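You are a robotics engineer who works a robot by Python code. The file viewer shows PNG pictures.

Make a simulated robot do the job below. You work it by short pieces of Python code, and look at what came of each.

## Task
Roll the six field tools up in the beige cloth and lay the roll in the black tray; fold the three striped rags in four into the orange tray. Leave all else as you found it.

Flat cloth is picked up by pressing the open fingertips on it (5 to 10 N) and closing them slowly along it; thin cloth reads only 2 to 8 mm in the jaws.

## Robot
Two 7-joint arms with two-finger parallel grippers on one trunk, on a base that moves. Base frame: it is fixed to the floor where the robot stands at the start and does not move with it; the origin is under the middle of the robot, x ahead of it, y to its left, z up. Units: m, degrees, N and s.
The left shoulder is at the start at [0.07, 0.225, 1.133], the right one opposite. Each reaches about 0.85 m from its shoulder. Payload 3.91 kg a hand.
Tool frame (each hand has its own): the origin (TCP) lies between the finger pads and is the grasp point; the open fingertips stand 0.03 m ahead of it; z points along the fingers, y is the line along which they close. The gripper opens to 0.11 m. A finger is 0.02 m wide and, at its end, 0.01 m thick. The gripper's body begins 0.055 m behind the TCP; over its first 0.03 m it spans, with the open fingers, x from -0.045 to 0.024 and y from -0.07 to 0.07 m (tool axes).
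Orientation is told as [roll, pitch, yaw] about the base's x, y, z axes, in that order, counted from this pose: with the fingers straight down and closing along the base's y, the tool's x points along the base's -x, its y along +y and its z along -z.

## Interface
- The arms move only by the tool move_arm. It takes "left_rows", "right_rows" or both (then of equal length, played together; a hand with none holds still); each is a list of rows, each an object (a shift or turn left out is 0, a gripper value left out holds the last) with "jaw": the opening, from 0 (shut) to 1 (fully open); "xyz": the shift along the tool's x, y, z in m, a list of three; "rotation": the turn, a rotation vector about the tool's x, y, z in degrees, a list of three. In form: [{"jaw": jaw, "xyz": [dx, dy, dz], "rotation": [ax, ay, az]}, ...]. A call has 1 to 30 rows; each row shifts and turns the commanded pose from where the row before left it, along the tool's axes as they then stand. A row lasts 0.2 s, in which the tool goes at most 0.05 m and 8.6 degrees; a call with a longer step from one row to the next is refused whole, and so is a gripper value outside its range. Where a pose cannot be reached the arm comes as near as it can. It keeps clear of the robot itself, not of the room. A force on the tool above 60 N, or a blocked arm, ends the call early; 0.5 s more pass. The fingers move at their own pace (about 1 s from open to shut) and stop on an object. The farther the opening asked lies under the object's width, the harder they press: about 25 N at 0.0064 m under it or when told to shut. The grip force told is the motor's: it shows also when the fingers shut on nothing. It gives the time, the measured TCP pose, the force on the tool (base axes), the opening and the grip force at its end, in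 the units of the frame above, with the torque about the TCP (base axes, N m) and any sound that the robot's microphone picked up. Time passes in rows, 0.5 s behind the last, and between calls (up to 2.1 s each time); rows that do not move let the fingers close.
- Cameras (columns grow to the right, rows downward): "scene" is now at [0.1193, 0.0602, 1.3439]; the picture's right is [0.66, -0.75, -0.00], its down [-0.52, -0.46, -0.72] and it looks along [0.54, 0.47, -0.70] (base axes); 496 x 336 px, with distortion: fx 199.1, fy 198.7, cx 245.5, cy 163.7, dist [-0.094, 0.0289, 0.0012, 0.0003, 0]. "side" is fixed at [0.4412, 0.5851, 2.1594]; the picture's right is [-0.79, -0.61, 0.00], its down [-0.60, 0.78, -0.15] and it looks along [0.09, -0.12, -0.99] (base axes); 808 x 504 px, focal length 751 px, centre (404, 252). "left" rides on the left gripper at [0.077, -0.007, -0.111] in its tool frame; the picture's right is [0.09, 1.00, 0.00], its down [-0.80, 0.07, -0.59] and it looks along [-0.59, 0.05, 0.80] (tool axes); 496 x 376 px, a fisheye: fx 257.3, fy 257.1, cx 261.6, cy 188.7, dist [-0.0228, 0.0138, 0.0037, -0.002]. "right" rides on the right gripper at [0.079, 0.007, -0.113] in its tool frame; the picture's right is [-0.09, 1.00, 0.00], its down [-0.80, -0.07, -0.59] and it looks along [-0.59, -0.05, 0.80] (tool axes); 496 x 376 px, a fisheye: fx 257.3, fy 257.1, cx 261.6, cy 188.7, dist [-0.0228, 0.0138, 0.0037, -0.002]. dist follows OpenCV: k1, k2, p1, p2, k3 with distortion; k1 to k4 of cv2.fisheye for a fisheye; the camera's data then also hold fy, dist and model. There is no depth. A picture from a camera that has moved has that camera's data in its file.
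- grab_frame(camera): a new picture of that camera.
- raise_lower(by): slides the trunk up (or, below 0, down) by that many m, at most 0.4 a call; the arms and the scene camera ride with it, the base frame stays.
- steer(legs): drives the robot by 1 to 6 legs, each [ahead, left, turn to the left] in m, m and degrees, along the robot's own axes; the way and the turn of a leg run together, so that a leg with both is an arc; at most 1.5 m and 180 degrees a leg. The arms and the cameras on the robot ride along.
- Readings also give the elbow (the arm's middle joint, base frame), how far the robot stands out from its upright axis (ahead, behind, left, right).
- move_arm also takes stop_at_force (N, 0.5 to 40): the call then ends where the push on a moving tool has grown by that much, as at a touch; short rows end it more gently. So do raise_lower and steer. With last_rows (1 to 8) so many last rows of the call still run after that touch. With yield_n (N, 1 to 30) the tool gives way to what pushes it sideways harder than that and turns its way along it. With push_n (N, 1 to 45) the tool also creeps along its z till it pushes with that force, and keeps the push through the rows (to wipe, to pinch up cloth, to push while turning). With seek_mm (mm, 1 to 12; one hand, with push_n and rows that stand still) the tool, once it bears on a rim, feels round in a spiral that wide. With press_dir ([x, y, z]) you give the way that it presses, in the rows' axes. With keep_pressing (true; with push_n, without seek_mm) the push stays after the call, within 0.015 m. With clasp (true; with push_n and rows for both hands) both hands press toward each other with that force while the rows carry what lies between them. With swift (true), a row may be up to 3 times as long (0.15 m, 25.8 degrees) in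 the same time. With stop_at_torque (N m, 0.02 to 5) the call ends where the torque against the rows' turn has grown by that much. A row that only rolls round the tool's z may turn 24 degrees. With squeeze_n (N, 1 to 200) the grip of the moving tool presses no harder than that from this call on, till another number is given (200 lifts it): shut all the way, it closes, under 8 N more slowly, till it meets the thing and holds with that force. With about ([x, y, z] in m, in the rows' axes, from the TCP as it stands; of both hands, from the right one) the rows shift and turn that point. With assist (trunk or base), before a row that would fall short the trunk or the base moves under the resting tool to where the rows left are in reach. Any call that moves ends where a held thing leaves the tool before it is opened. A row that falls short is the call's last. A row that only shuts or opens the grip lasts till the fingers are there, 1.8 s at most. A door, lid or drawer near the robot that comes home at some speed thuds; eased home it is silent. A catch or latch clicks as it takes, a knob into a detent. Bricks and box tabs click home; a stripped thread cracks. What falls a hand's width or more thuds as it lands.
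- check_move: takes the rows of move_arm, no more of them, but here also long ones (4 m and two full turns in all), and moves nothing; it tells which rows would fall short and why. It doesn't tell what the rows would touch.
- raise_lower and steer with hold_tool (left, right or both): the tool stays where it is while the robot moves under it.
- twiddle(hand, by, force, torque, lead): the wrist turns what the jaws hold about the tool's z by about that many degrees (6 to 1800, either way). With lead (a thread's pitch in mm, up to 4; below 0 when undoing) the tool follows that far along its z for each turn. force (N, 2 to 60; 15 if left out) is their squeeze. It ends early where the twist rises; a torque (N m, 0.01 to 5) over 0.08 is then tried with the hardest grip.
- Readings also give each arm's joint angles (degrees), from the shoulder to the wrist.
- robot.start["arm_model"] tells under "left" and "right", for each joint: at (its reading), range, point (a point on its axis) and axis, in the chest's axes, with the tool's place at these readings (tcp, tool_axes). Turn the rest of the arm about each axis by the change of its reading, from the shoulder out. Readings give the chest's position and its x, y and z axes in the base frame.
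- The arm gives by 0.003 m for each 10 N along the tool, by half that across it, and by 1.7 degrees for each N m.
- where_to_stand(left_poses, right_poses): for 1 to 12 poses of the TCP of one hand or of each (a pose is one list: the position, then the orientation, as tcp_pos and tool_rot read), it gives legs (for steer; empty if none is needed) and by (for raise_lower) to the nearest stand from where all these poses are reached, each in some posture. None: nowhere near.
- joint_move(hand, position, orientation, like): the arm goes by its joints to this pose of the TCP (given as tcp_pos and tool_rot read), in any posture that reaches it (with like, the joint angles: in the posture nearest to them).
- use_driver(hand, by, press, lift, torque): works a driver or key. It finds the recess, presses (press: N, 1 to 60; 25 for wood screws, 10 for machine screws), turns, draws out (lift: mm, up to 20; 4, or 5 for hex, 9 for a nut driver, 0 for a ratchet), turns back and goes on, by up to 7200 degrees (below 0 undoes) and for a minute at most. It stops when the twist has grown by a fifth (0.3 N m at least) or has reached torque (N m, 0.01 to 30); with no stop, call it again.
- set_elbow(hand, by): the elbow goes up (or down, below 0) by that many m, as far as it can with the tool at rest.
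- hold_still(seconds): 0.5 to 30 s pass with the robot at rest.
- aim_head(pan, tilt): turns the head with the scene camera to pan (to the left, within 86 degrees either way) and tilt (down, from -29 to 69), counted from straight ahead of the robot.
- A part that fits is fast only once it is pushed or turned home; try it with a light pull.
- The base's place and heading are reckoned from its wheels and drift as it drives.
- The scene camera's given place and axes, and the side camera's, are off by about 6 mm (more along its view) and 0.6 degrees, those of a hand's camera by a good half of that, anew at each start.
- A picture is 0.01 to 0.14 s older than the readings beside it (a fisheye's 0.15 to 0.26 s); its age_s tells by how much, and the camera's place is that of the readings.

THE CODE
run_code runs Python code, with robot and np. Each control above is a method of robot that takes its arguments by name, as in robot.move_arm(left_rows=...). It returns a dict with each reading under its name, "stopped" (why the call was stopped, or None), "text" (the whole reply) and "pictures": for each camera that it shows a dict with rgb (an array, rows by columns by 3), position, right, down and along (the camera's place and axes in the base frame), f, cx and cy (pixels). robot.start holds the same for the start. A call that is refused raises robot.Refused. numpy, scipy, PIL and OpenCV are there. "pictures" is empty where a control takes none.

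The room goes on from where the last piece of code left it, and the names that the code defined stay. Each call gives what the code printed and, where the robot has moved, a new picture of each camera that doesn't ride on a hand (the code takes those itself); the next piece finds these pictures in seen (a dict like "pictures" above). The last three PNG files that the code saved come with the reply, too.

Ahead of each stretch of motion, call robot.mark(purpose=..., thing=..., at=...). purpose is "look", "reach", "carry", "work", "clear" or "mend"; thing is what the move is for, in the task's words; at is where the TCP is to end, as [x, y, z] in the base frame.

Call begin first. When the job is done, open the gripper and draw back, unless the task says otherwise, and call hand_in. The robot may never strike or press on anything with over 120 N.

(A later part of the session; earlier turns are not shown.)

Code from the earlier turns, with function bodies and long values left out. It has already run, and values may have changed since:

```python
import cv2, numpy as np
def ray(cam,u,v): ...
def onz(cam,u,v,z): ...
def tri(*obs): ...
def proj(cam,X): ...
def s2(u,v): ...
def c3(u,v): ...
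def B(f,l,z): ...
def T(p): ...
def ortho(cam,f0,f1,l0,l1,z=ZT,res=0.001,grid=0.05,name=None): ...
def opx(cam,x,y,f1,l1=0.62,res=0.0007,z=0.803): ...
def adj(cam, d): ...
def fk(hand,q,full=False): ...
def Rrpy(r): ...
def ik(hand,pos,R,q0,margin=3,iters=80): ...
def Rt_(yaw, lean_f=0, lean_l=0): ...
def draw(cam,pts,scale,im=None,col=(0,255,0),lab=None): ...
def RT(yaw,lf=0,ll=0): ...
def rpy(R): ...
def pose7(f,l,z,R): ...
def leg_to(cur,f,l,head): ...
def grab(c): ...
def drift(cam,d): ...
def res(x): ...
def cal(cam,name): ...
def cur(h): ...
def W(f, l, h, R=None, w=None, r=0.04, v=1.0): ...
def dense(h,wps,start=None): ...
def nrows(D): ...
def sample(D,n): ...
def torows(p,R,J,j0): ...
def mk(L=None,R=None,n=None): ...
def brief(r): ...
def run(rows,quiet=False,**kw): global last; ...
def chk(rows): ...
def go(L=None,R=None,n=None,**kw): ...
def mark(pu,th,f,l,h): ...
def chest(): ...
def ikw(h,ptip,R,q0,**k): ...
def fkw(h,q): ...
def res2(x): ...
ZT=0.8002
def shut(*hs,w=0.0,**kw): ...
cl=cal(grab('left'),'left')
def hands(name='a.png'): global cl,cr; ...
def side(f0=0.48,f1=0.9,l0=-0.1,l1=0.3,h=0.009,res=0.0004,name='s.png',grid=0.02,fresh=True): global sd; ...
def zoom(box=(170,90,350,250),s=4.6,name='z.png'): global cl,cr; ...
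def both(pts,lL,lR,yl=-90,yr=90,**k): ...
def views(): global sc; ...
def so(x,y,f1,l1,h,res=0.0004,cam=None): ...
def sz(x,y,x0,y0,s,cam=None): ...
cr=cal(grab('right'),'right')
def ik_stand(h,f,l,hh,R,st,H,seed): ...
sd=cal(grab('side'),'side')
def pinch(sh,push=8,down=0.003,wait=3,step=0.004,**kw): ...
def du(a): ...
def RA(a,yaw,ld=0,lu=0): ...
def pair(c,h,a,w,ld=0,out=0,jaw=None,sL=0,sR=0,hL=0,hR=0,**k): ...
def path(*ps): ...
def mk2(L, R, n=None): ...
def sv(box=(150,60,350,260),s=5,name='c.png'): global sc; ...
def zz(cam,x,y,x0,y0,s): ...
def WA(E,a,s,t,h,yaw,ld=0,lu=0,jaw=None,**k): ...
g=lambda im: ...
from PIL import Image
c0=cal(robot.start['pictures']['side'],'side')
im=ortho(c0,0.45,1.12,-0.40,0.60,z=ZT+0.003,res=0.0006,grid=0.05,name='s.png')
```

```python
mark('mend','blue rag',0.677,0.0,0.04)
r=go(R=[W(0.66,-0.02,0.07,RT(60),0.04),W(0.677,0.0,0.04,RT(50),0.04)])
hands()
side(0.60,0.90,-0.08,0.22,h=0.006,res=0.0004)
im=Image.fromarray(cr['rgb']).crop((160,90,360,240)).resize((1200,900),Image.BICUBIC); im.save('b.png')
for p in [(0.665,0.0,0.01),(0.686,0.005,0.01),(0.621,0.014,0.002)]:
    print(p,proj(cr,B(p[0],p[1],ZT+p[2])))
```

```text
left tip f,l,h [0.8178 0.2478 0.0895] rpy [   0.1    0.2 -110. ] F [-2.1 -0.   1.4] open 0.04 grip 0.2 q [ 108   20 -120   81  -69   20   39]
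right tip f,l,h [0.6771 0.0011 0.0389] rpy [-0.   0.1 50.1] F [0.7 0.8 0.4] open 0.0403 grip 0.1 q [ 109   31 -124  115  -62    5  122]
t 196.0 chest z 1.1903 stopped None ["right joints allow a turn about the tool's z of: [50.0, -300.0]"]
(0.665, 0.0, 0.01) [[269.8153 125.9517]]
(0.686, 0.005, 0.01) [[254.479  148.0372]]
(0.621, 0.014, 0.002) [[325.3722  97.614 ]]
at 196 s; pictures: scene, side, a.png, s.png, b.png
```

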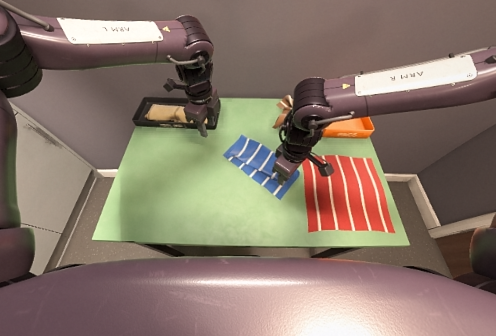

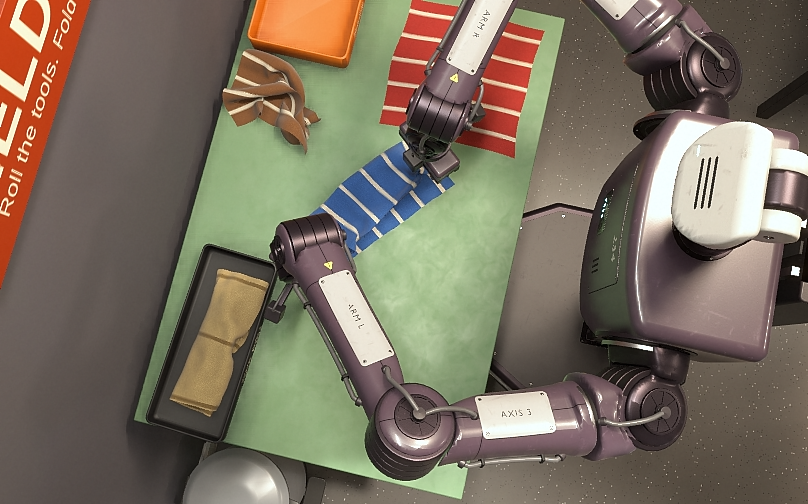

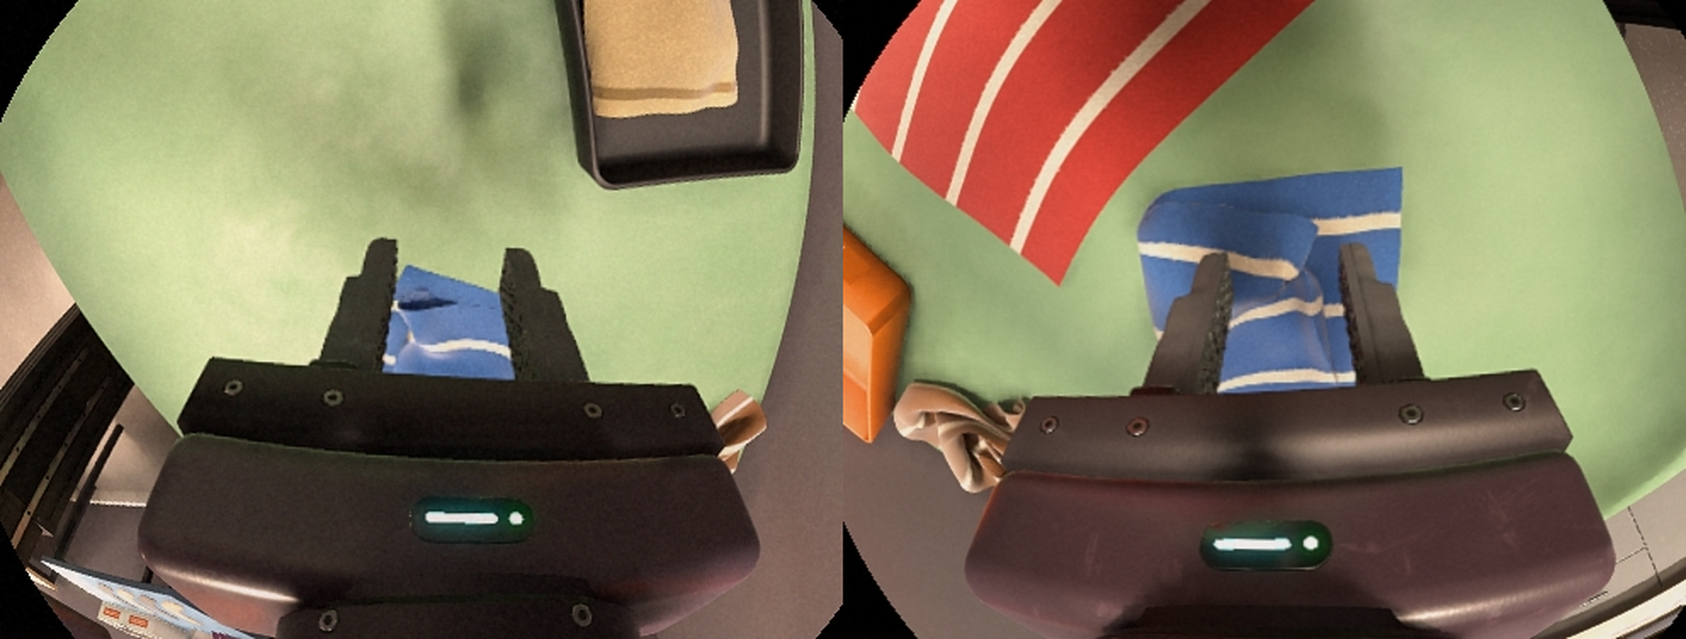

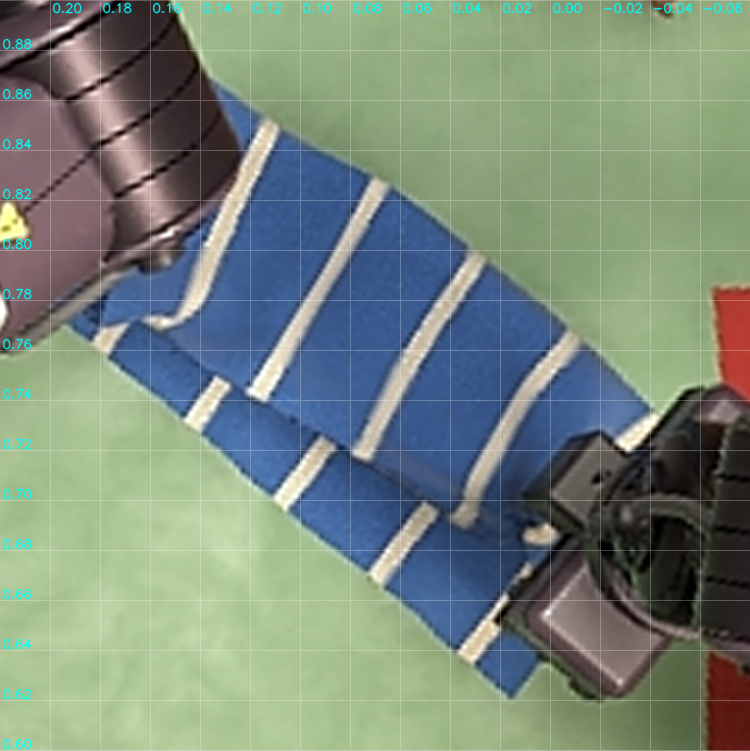

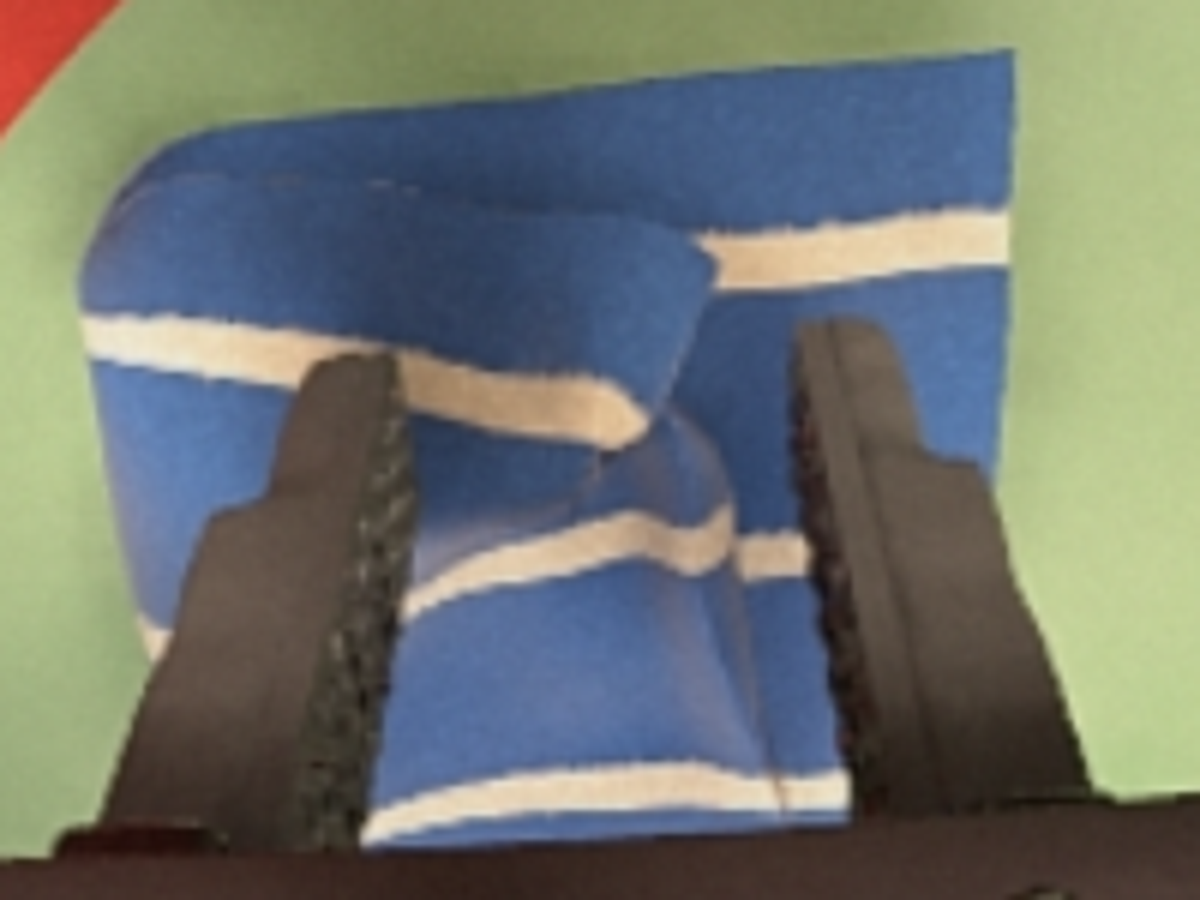

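```python
def sobs(f,l,h=0.006):
    uv=proj(sd,B(f,l,ZT+h))[0]; return (sd,uv[0],uv[1])
def hz(x,y): return (cr,160+x/6-0.5+1/12,90+y/6-0.5+1/12)
for nm,a,b in [('corner',hz(716,265),sobs(0.6645,0.002)),('s5end',hz(645,425),sobs(0.686,0.0105)),('s4end',hz(725,525),sobs(0.691,0.039)),('s4ridge',hz(635,530),sobs(0.702,0.031)),('s3end',hz(785,790),sobs(0.717,0.076)),('botcorner',hz(1013,50),sobs(0.6205,0.016)),('s5fold',hz(85,335),sobs(0.732,-0.043))]:
    print(nm,tri(a,b))
```

```text
corner (array([0.6007, 0.2813, 0.8189]), [0.0010823098557087225, 0.0010823098557085217])
s5end (array([0.616 , 0.2983, 0.8202]), [0.0014635128280885445, 0.0014635128280886145])
s4end (array([0.6117, 0.3236, 0.8083]), [0.00013470307128769722, 0.00013470307128746607])
s4ridge (array([0.6245, 0.3207, 0.8073]), [0.0007689803956939185, 0.0007689803956938504])
s3end (array([0.6179, 0.369 , 0.8147]), [0.0012772843252462675, 0.0012772843252463343])
botcorner (array([0.5573, 0.272 , 0.8033]), [0.0005654616396682013, 0.0005654616396679218])
s5fold (array([0.6831, 0.2659, 0.8059]), [0.0005205432027045906, 0.0005205432027045567])
at 196 s; pictures: none, as the robot has not moved
```

```python
import dis,io,contextlib
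def src(fn):
    s=io.StringIO()
    with contextlib.redirect_stdout(s): dis.dis(fn)
    return s.getvalue()
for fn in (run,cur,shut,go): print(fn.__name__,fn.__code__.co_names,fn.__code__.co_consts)
print(src(pinch)[:5000])
```

```text
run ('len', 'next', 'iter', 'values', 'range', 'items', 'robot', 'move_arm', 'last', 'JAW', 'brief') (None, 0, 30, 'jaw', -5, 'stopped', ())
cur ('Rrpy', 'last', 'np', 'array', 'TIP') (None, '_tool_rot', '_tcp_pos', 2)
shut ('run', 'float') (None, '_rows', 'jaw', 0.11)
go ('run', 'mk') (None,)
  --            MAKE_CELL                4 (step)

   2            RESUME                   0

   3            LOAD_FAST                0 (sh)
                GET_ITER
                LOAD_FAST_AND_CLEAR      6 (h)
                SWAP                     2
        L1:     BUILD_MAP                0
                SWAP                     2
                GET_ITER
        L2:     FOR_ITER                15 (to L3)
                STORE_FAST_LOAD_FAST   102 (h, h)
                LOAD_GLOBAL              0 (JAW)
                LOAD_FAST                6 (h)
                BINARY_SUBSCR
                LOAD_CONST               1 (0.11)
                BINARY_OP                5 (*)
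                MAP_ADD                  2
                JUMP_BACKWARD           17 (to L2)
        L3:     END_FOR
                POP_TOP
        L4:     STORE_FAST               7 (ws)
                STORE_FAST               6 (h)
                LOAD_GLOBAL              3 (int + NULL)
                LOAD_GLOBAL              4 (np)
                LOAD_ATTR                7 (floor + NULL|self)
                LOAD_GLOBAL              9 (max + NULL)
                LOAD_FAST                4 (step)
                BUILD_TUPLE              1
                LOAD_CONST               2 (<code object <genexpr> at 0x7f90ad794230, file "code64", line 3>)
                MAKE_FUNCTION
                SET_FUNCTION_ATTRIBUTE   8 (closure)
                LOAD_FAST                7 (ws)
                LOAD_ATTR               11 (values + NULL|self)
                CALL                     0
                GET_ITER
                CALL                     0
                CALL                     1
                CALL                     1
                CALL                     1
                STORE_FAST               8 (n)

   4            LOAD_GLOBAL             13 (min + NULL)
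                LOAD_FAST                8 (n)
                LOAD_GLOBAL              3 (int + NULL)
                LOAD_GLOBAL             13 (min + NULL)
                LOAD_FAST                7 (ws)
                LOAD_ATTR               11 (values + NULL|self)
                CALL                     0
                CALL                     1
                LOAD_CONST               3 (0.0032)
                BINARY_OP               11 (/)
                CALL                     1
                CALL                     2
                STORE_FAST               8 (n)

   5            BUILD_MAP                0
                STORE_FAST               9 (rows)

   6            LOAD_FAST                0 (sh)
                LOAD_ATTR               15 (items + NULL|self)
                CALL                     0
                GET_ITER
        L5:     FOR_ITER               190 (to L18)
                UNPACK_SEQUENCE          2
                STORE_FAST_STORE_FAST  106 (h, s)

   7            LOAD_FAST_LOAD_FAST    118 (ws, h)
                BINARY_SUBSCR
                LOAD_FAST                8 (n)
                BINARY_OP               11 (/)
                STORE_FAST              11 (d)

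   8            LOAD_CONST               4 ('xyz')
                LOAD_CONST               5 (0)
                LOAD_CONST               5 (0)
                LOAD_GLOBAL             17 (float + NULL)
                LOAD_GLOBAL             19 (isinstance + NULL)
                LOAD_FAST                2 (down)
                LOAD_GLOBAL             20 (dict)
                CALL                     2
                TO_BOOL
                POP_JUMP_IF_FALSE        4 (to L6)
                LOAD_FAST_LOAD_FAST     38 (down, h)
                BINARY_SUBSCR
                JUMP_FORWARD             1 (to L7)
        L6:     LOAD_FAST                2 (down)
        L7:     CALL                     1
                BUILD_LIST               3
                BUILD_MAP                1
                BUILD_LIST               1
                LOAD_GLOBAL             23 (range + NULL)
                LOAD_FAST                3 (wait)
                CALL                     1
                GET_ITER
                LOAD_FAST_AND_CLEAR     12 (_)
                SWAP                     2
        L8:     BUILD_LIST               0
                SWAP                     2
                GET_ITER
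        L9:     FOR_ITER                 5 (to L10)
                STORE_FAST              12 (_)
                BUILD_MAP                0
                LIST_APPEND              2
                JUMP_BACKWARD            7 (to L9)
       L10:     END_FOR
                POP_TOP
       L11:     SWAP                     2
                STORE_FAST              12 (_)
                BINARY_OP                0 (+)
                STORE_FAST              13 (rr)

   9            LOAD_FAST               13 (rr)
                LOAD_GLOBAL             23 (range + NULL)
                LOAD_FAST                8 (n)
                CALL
at 196 s; pictures: none, as the robot has not moved
```

```python
mark('mend','blue rag',0.6855,-0.004,0.006)
r=go(R=[W(0.673,0.011,0.025,RT(42),0.04),W(0.673,0.011,0.006,RT(42),0.04,v=0.5)])
rows=[{'jaw':(0.04-0.01*(i+1))/0.11 if i<3 else 0.0,'xyz':[0,-0.005,0]} for i in range(4)]+[{}]
r=run({'right_rows':rows})
hands()
im=Image.fromarray(cr['rgb']).crop((160,70,360,220)).resize((1200,900),Image.BICUBIC); im.save('b.png')
```

```text
left tip f,l,h [0.8181 0.2479 0.0891] rpy [   0.1    0.2 -110. ] F [-2.1  0.1  1.5] open 0.04 grip 0.1 q [ 108   20 -120   81  -69   20   39]
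right tip f,l,h [0.6735 0.0103 0.0065] rpy [ 0.1  0.2 42.1] F [ 1.4  1.8 -1.5] open 0.0403 grip 0.1 q [ 104   28 -124  112  -61    1  130]
t 197.0 chest z 1.1903 stopped None ["right joints allow a turn about the tool's z of: [50.0, -310.0]"]
left tip f,l,h [0.8181 0.2479 0.0892] rpy [   0.1    0.2 -110. ] F [-2.1  0.1  1.4] open 0.04 grip 0.1 q [ 108   20 -120   81  -69   20   39]
right tip f,l,h [ 0.6869 -0.0044  0.0062] rpy [ 0.1  0.  42.1] F [0.5 1.9 1.1] open 0.0026 grip 25.0 q [ 104   31 -124  111  -60    2  126]
t 198.2 chest z 1.1903 stopped None ["right joints allow a turn about the tool's z of: [50.0, -300.0]"]
at 198 s; pictures: scene, side, a.png, b.png
```

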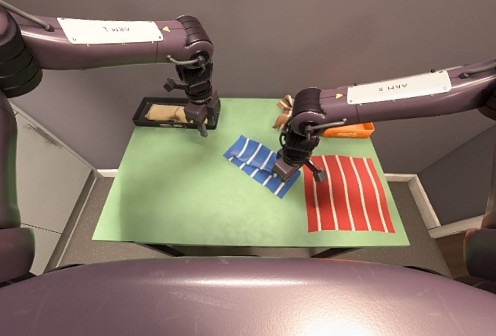

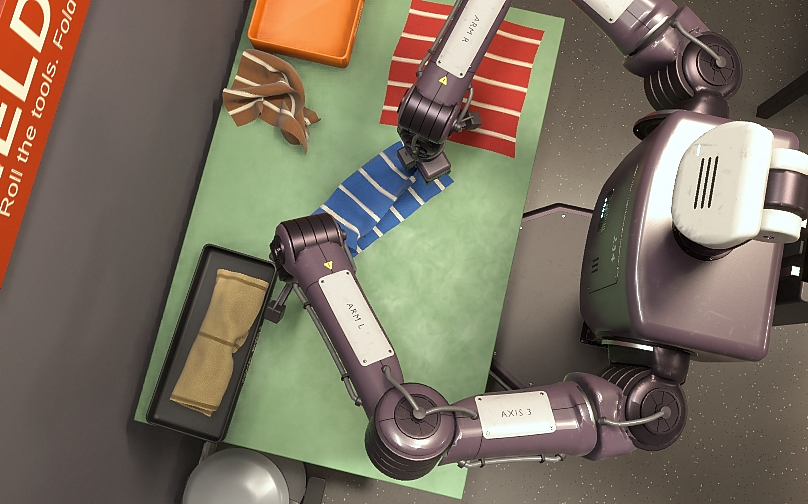

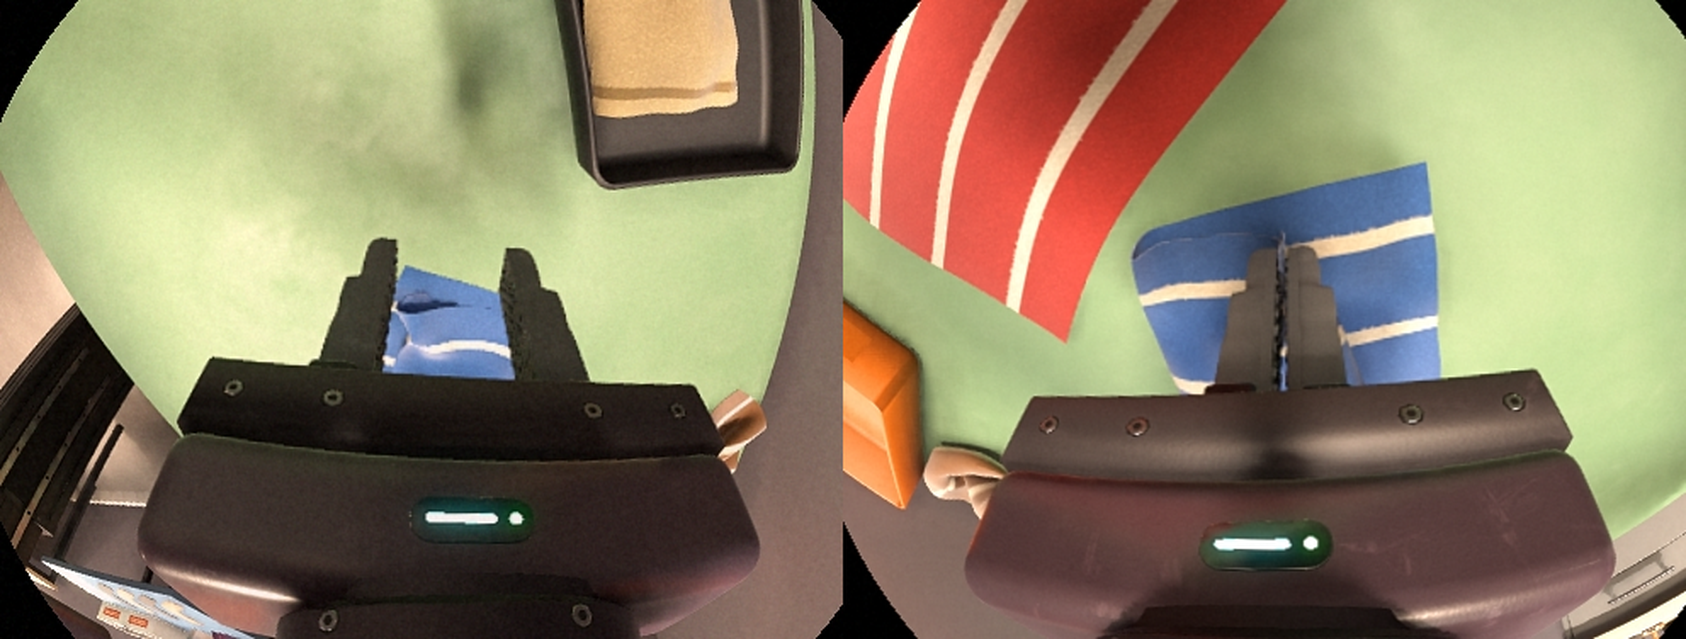

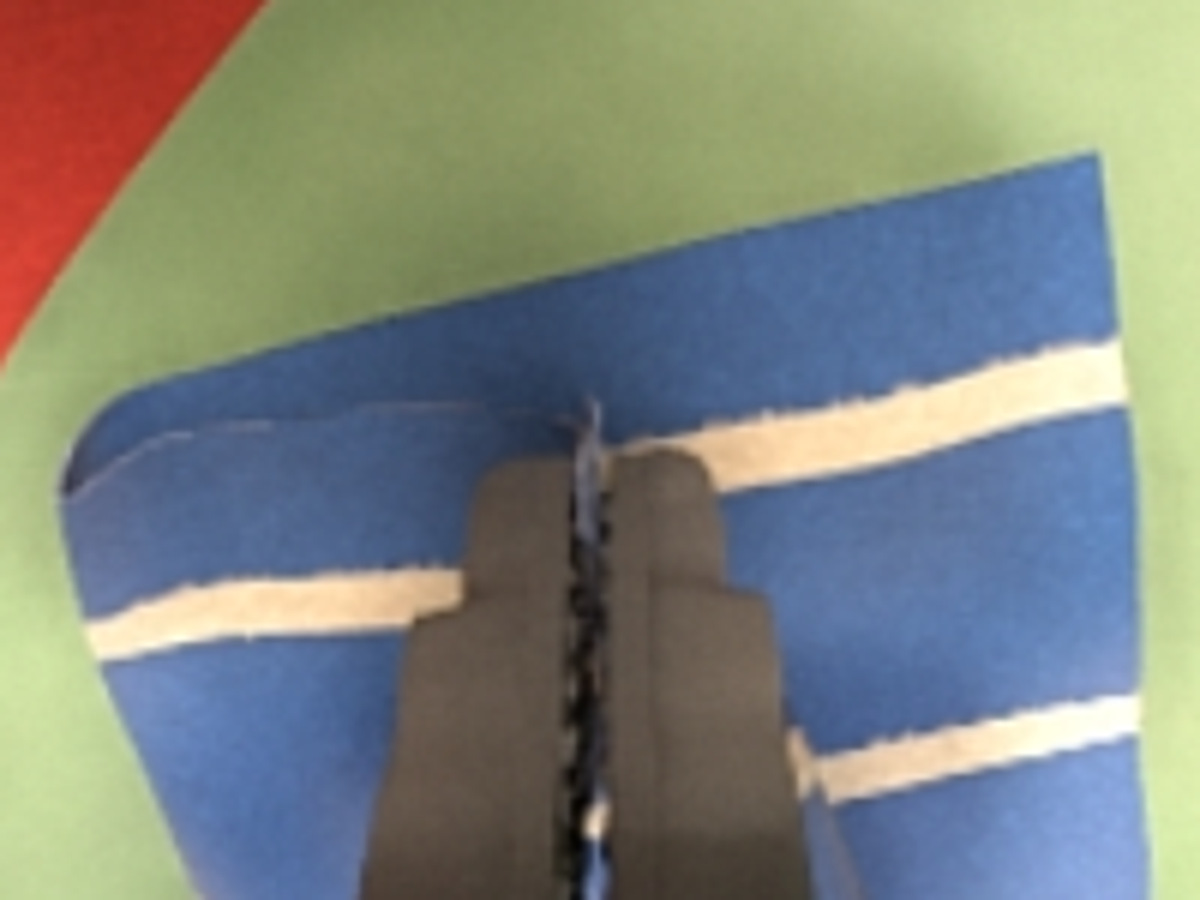

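```python
mark('mend','blue rag',0.640,0.012,0.012)
r=go(R=[W(0.670,0.002,0.024,RA(-42,90,8,0),v=0.5),W(0.640,0.012,0.014,RA(-38,90,25,0),v=0.5)])
hands(); sv()
side(0.58,0.90,-0.08,0.22,h=0.006,res=0.0004)
```

```text
left tip f,l,h [0.8181 0.2481 0.0889] rpy [   0.1    0.3 -110. ] F [-1.9  0.3  1.4] open 0.04 grip 0.1 q [ 109   20 -122   81  -68   21   40]
right tip f,l,h [0.6401 0.0122 0.0137] rpy [-25.    0.   51.6] F [-0.7  0.3  1.5] open 0.0026 grip 25.1 q [ 106    5 -127  122  -74  -16  154]
t 200.7 chest z 1.19 stopped None ["right joints allow a turn about the tool's z of: [20.0, -220.0]"]
at 201 s; pictures: scene, side, a.png, c.png, s.png
```

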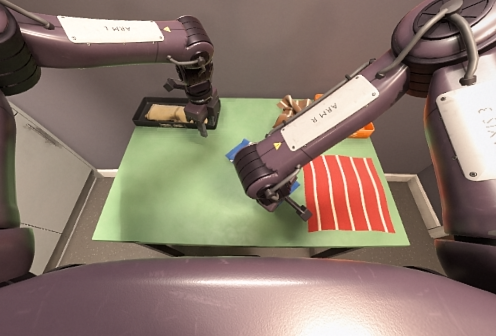

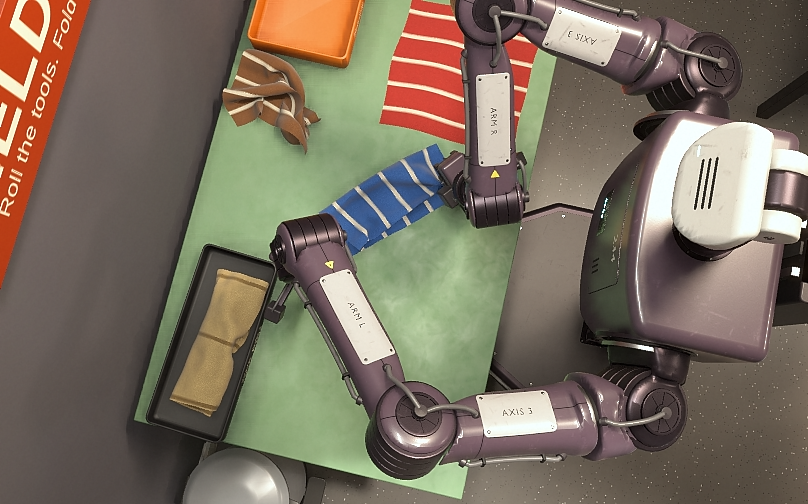

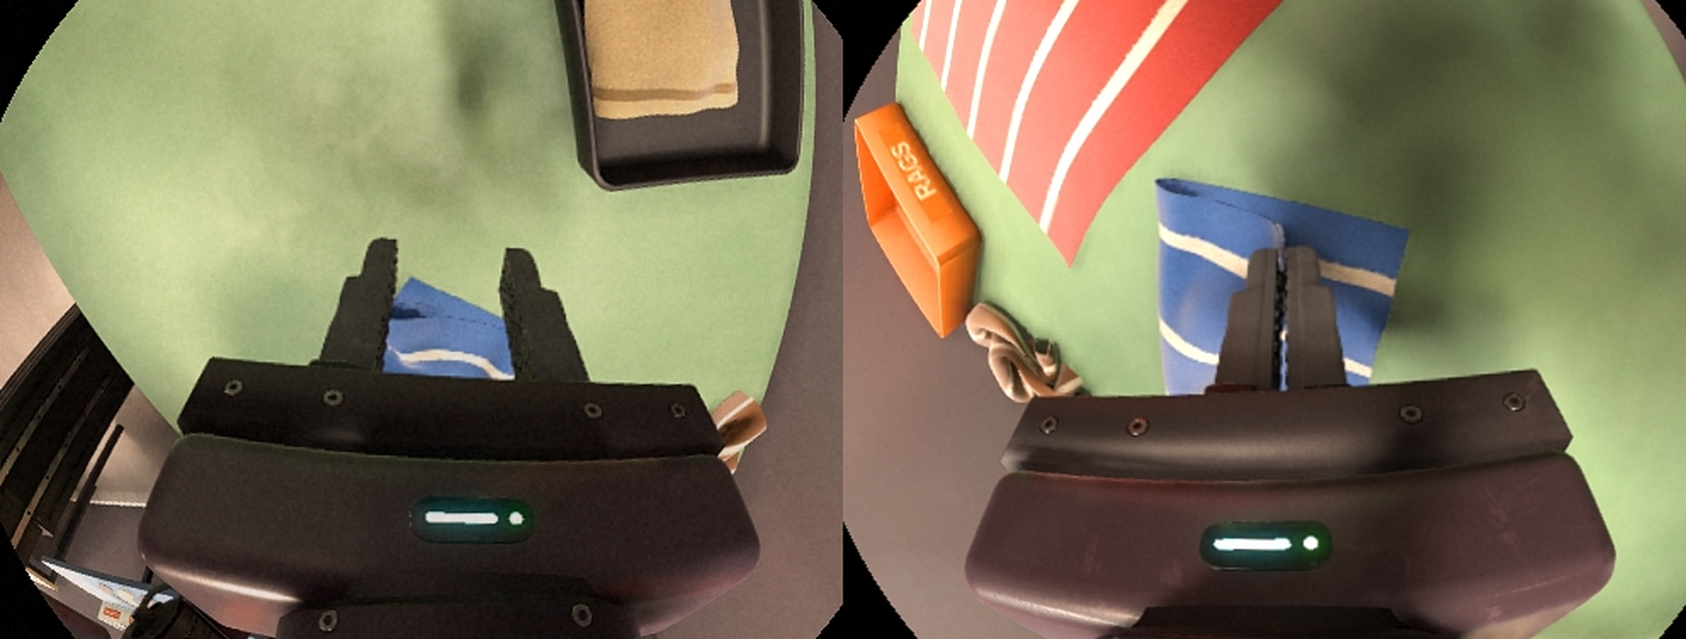

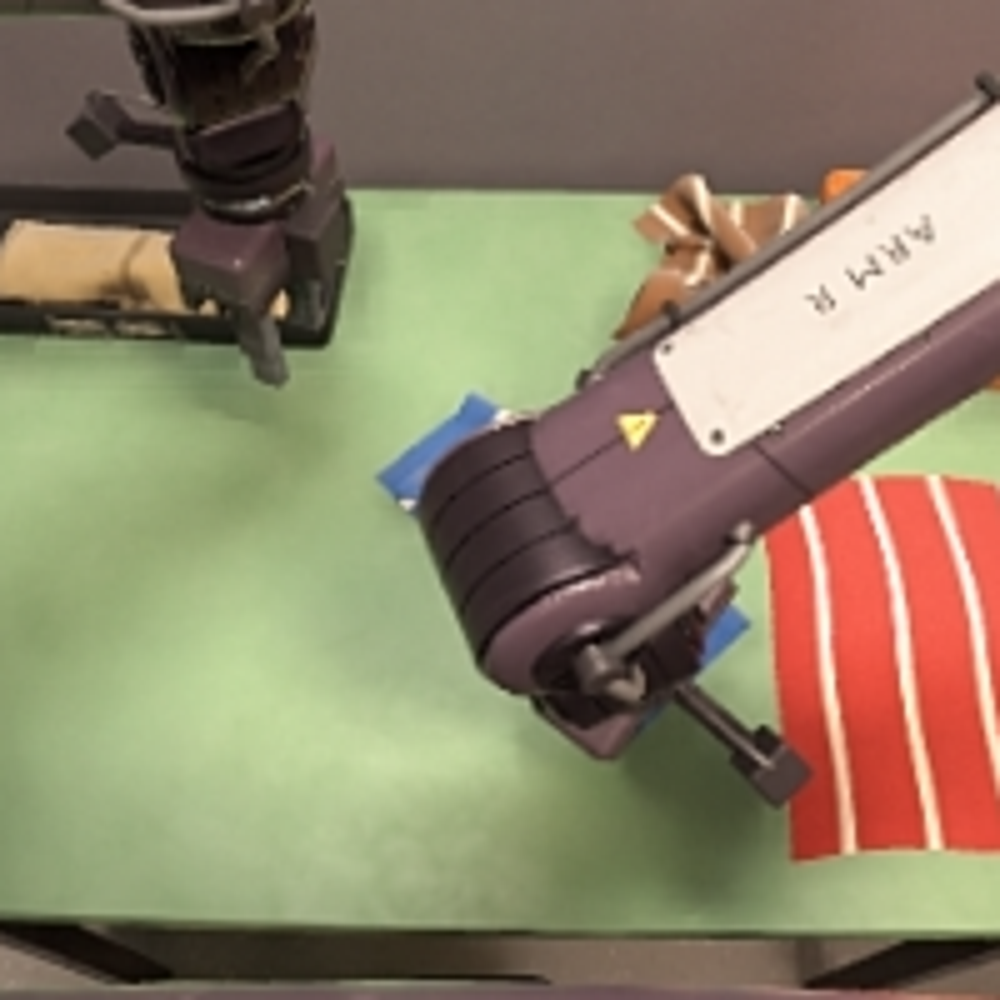

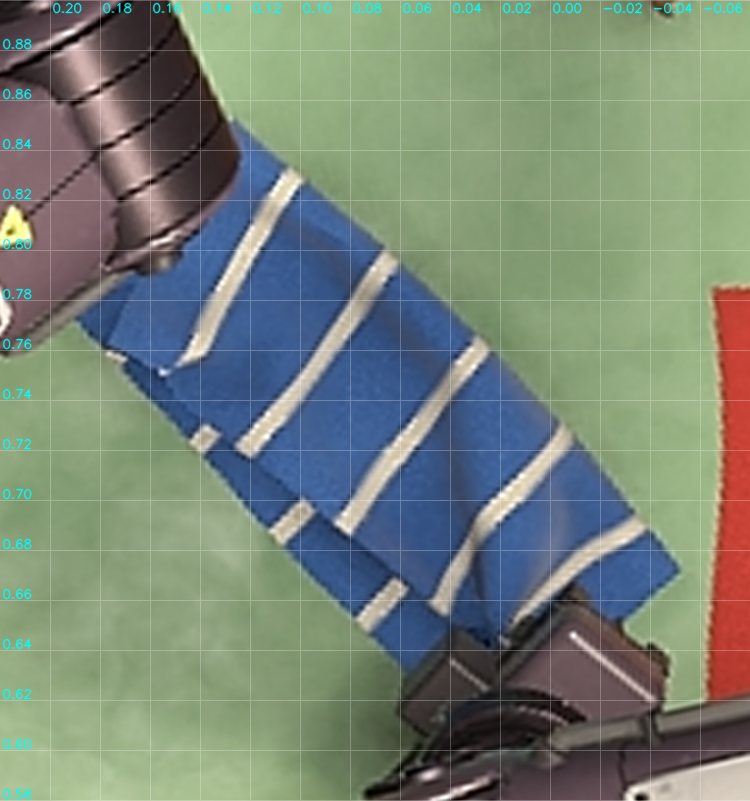

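```python
def ha(x,y):
    return (cl,x/1.7-0.2,y/1.7-0.2) if x<843 else (cr,(x-843)/1.7-0.2,y/1.7-0.2)
def ht(x,y,h=0.003):
    c,u,v=ha(x,y); p=onz(c,u,v,ZT+h); return np.round(T(p)[:2],4)
for p in [(1408,230),(1159,181),(1395,287),(409,278)]: print(p,ht(*p))
print(ht(1280,225,0.014))
im=Image.fromarray(cr['rgb']).crop((160,70,360,240)).resize((1200,1020),Image.BICUBIC); im.save('b.png')
```

```text
(1408, 230) [0.5945 0.0271]
(1159, 181) [ 0.6722 -0.0499]
(1395, 287) [0.6125 0.044 ]
(409, 278) [0.7782 0.1979]
[ 0.6288 -0.001 ]
at 201 s; pictures: b.png
```

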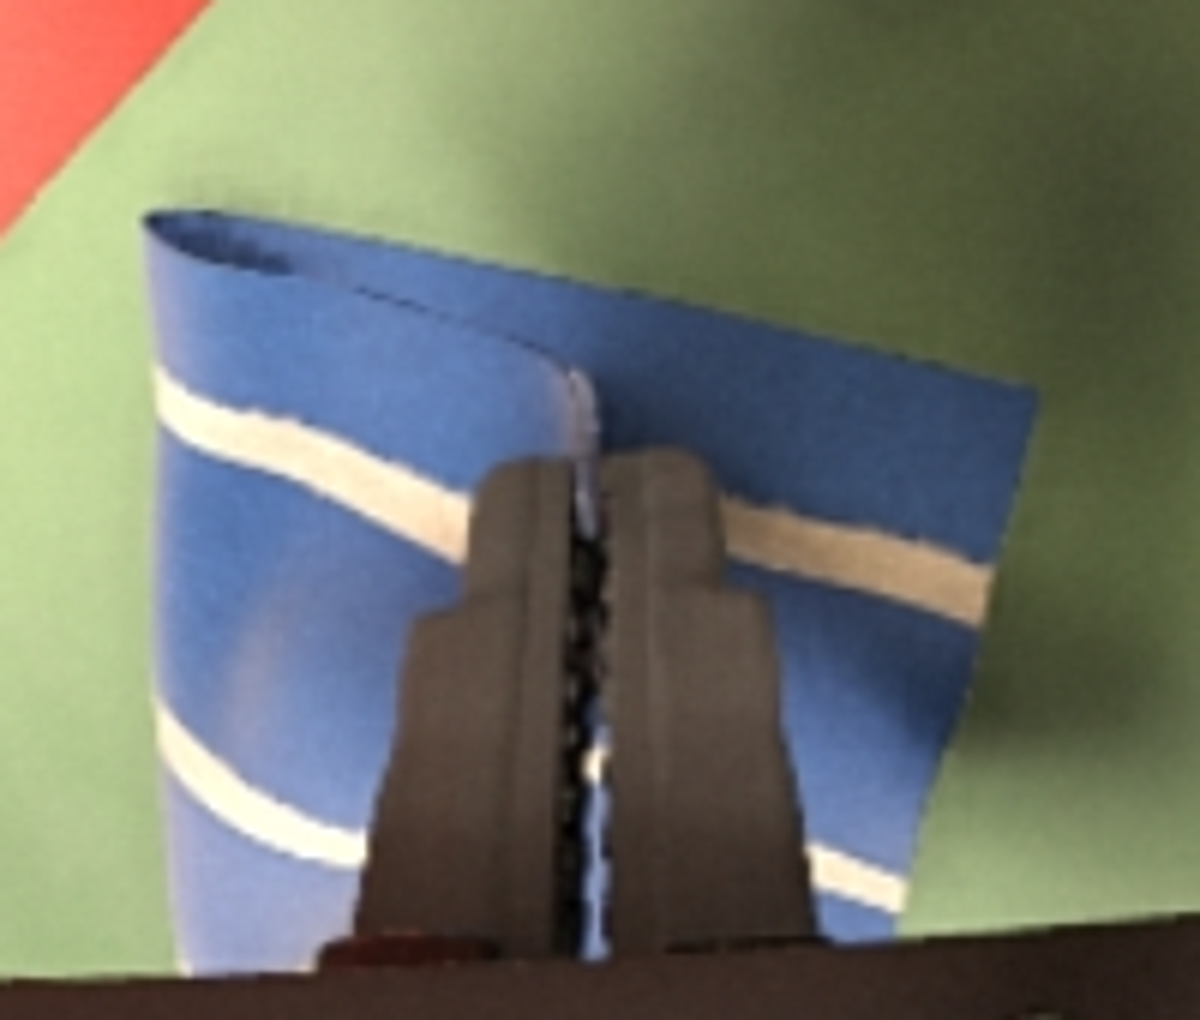

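```python
ims=[grab('left')['rgb'].astype(float) for _ in range(6)]
m=np.mean(ims,0)
a=np.clip((m/255)**0.7*255,0,255).astype(np.uint8)
Image.fromarray(a).crop((215,150,315,230)).resize((1300,1040),Image.LANCZOS).save('a.png')
ims=[grab('right')['rgb'].astype(float) for _ in range(6)]
m=np.mean(ims,0)
a=np.clip((m/255)**0.7*255,0,255).astype(np.uint8)
Image.fromarray(a).crop((220,110,300,230)).resize((880,1320),Image.LANCZOS).save('b.png')
```

```text
at 201 s; pictures: a.png, b.png
```

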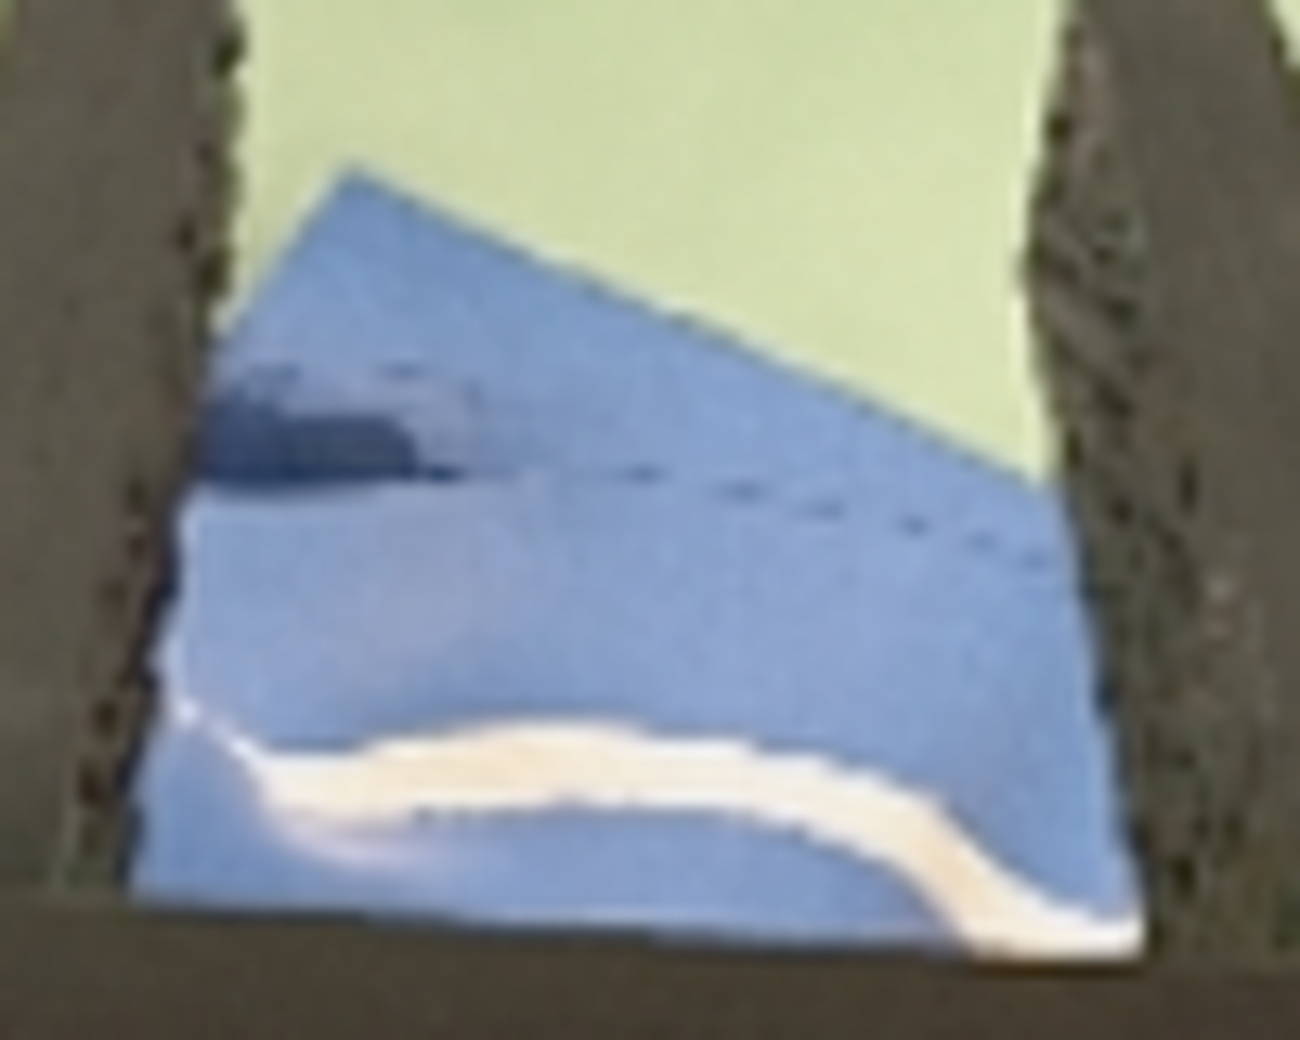

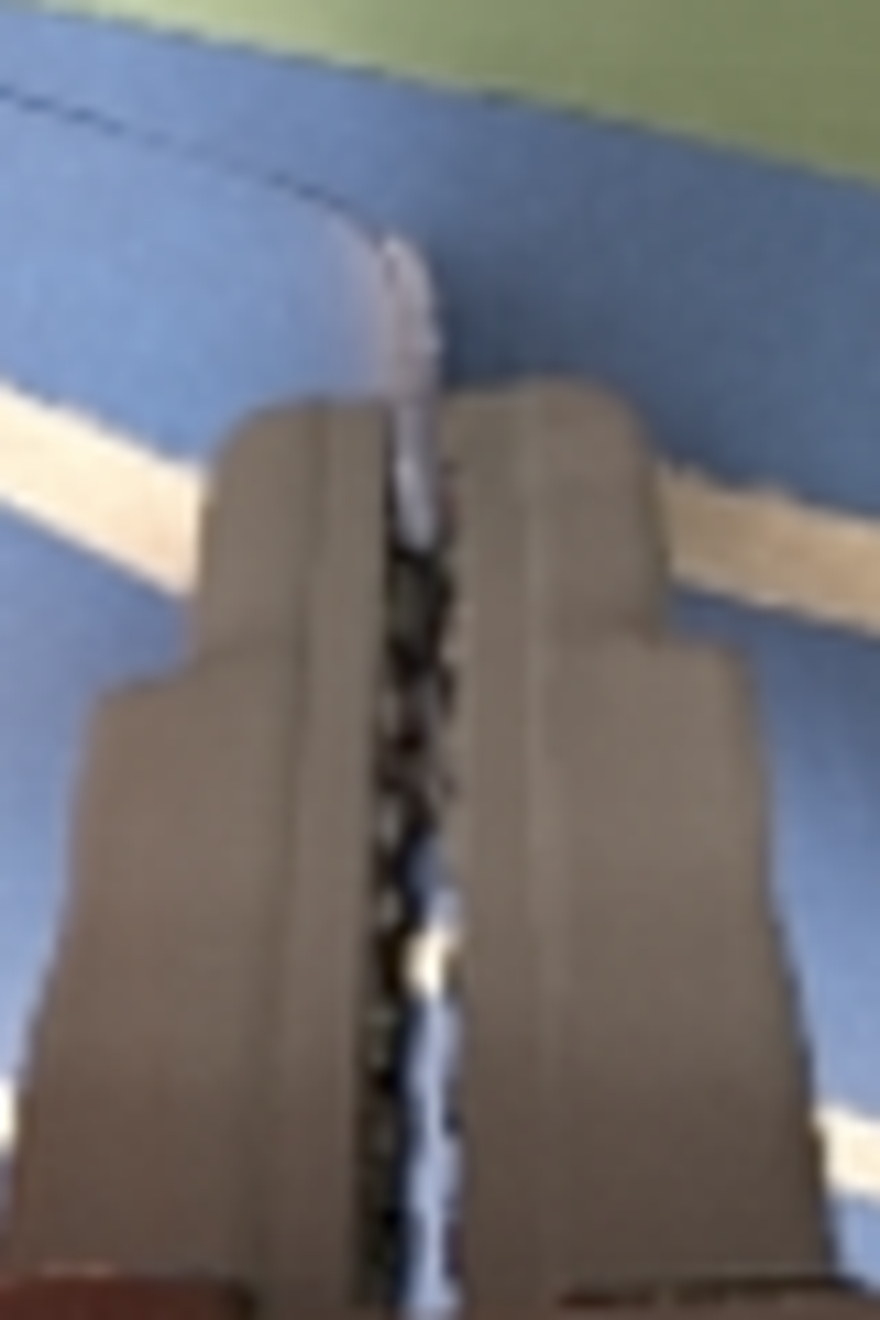

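```python
mark('clear','blue rag',0.622,0.024,0.05)
r=go(R=[W(0.640,0.012,0.018,RA(-38,90,22,0),0.0,r=0.002,v=0.4),W(0.628,0.021,0.022,RA(-38,90,20,0),0.04,r=0.005,v=0.3),W(0.612,0.030,0.05,RA(-38,90,10,0),0.04,v=0.6)])
hands(); 
side(0.56,0.88,-0.08,0.22,h=0.006,res=0.0004)
im=Image.fromarray(cr['rgb']).crop((140,70,340,240)).resize((1200,1020),Image.BICUBIC); im.save('b.png')
```

```text
left tip f,l,h [0.8182 0.2482 0.0894] rpy [   0.1    0.2 -110. ] F [-1.6  0.9  1.3] open 0.04 grip 0.1 q [ 109   20 -122   81  -68   21   40]
right tip f,l,h [0.6119 0.0289 0.0495] rpy [-10.4   0.   52.2] F [-0.6  1.4  0.4] open 0.0403 grip 0.1 q [ 110   19 -120  128  -69   -5  144]
t 203.2 chest z 1.19 stopped None ["right joints allow a turn about the tool's z of: [30.0, -330.0]"]
at 203 s; pictures: scene, side, a.png, s.png, b.png
```

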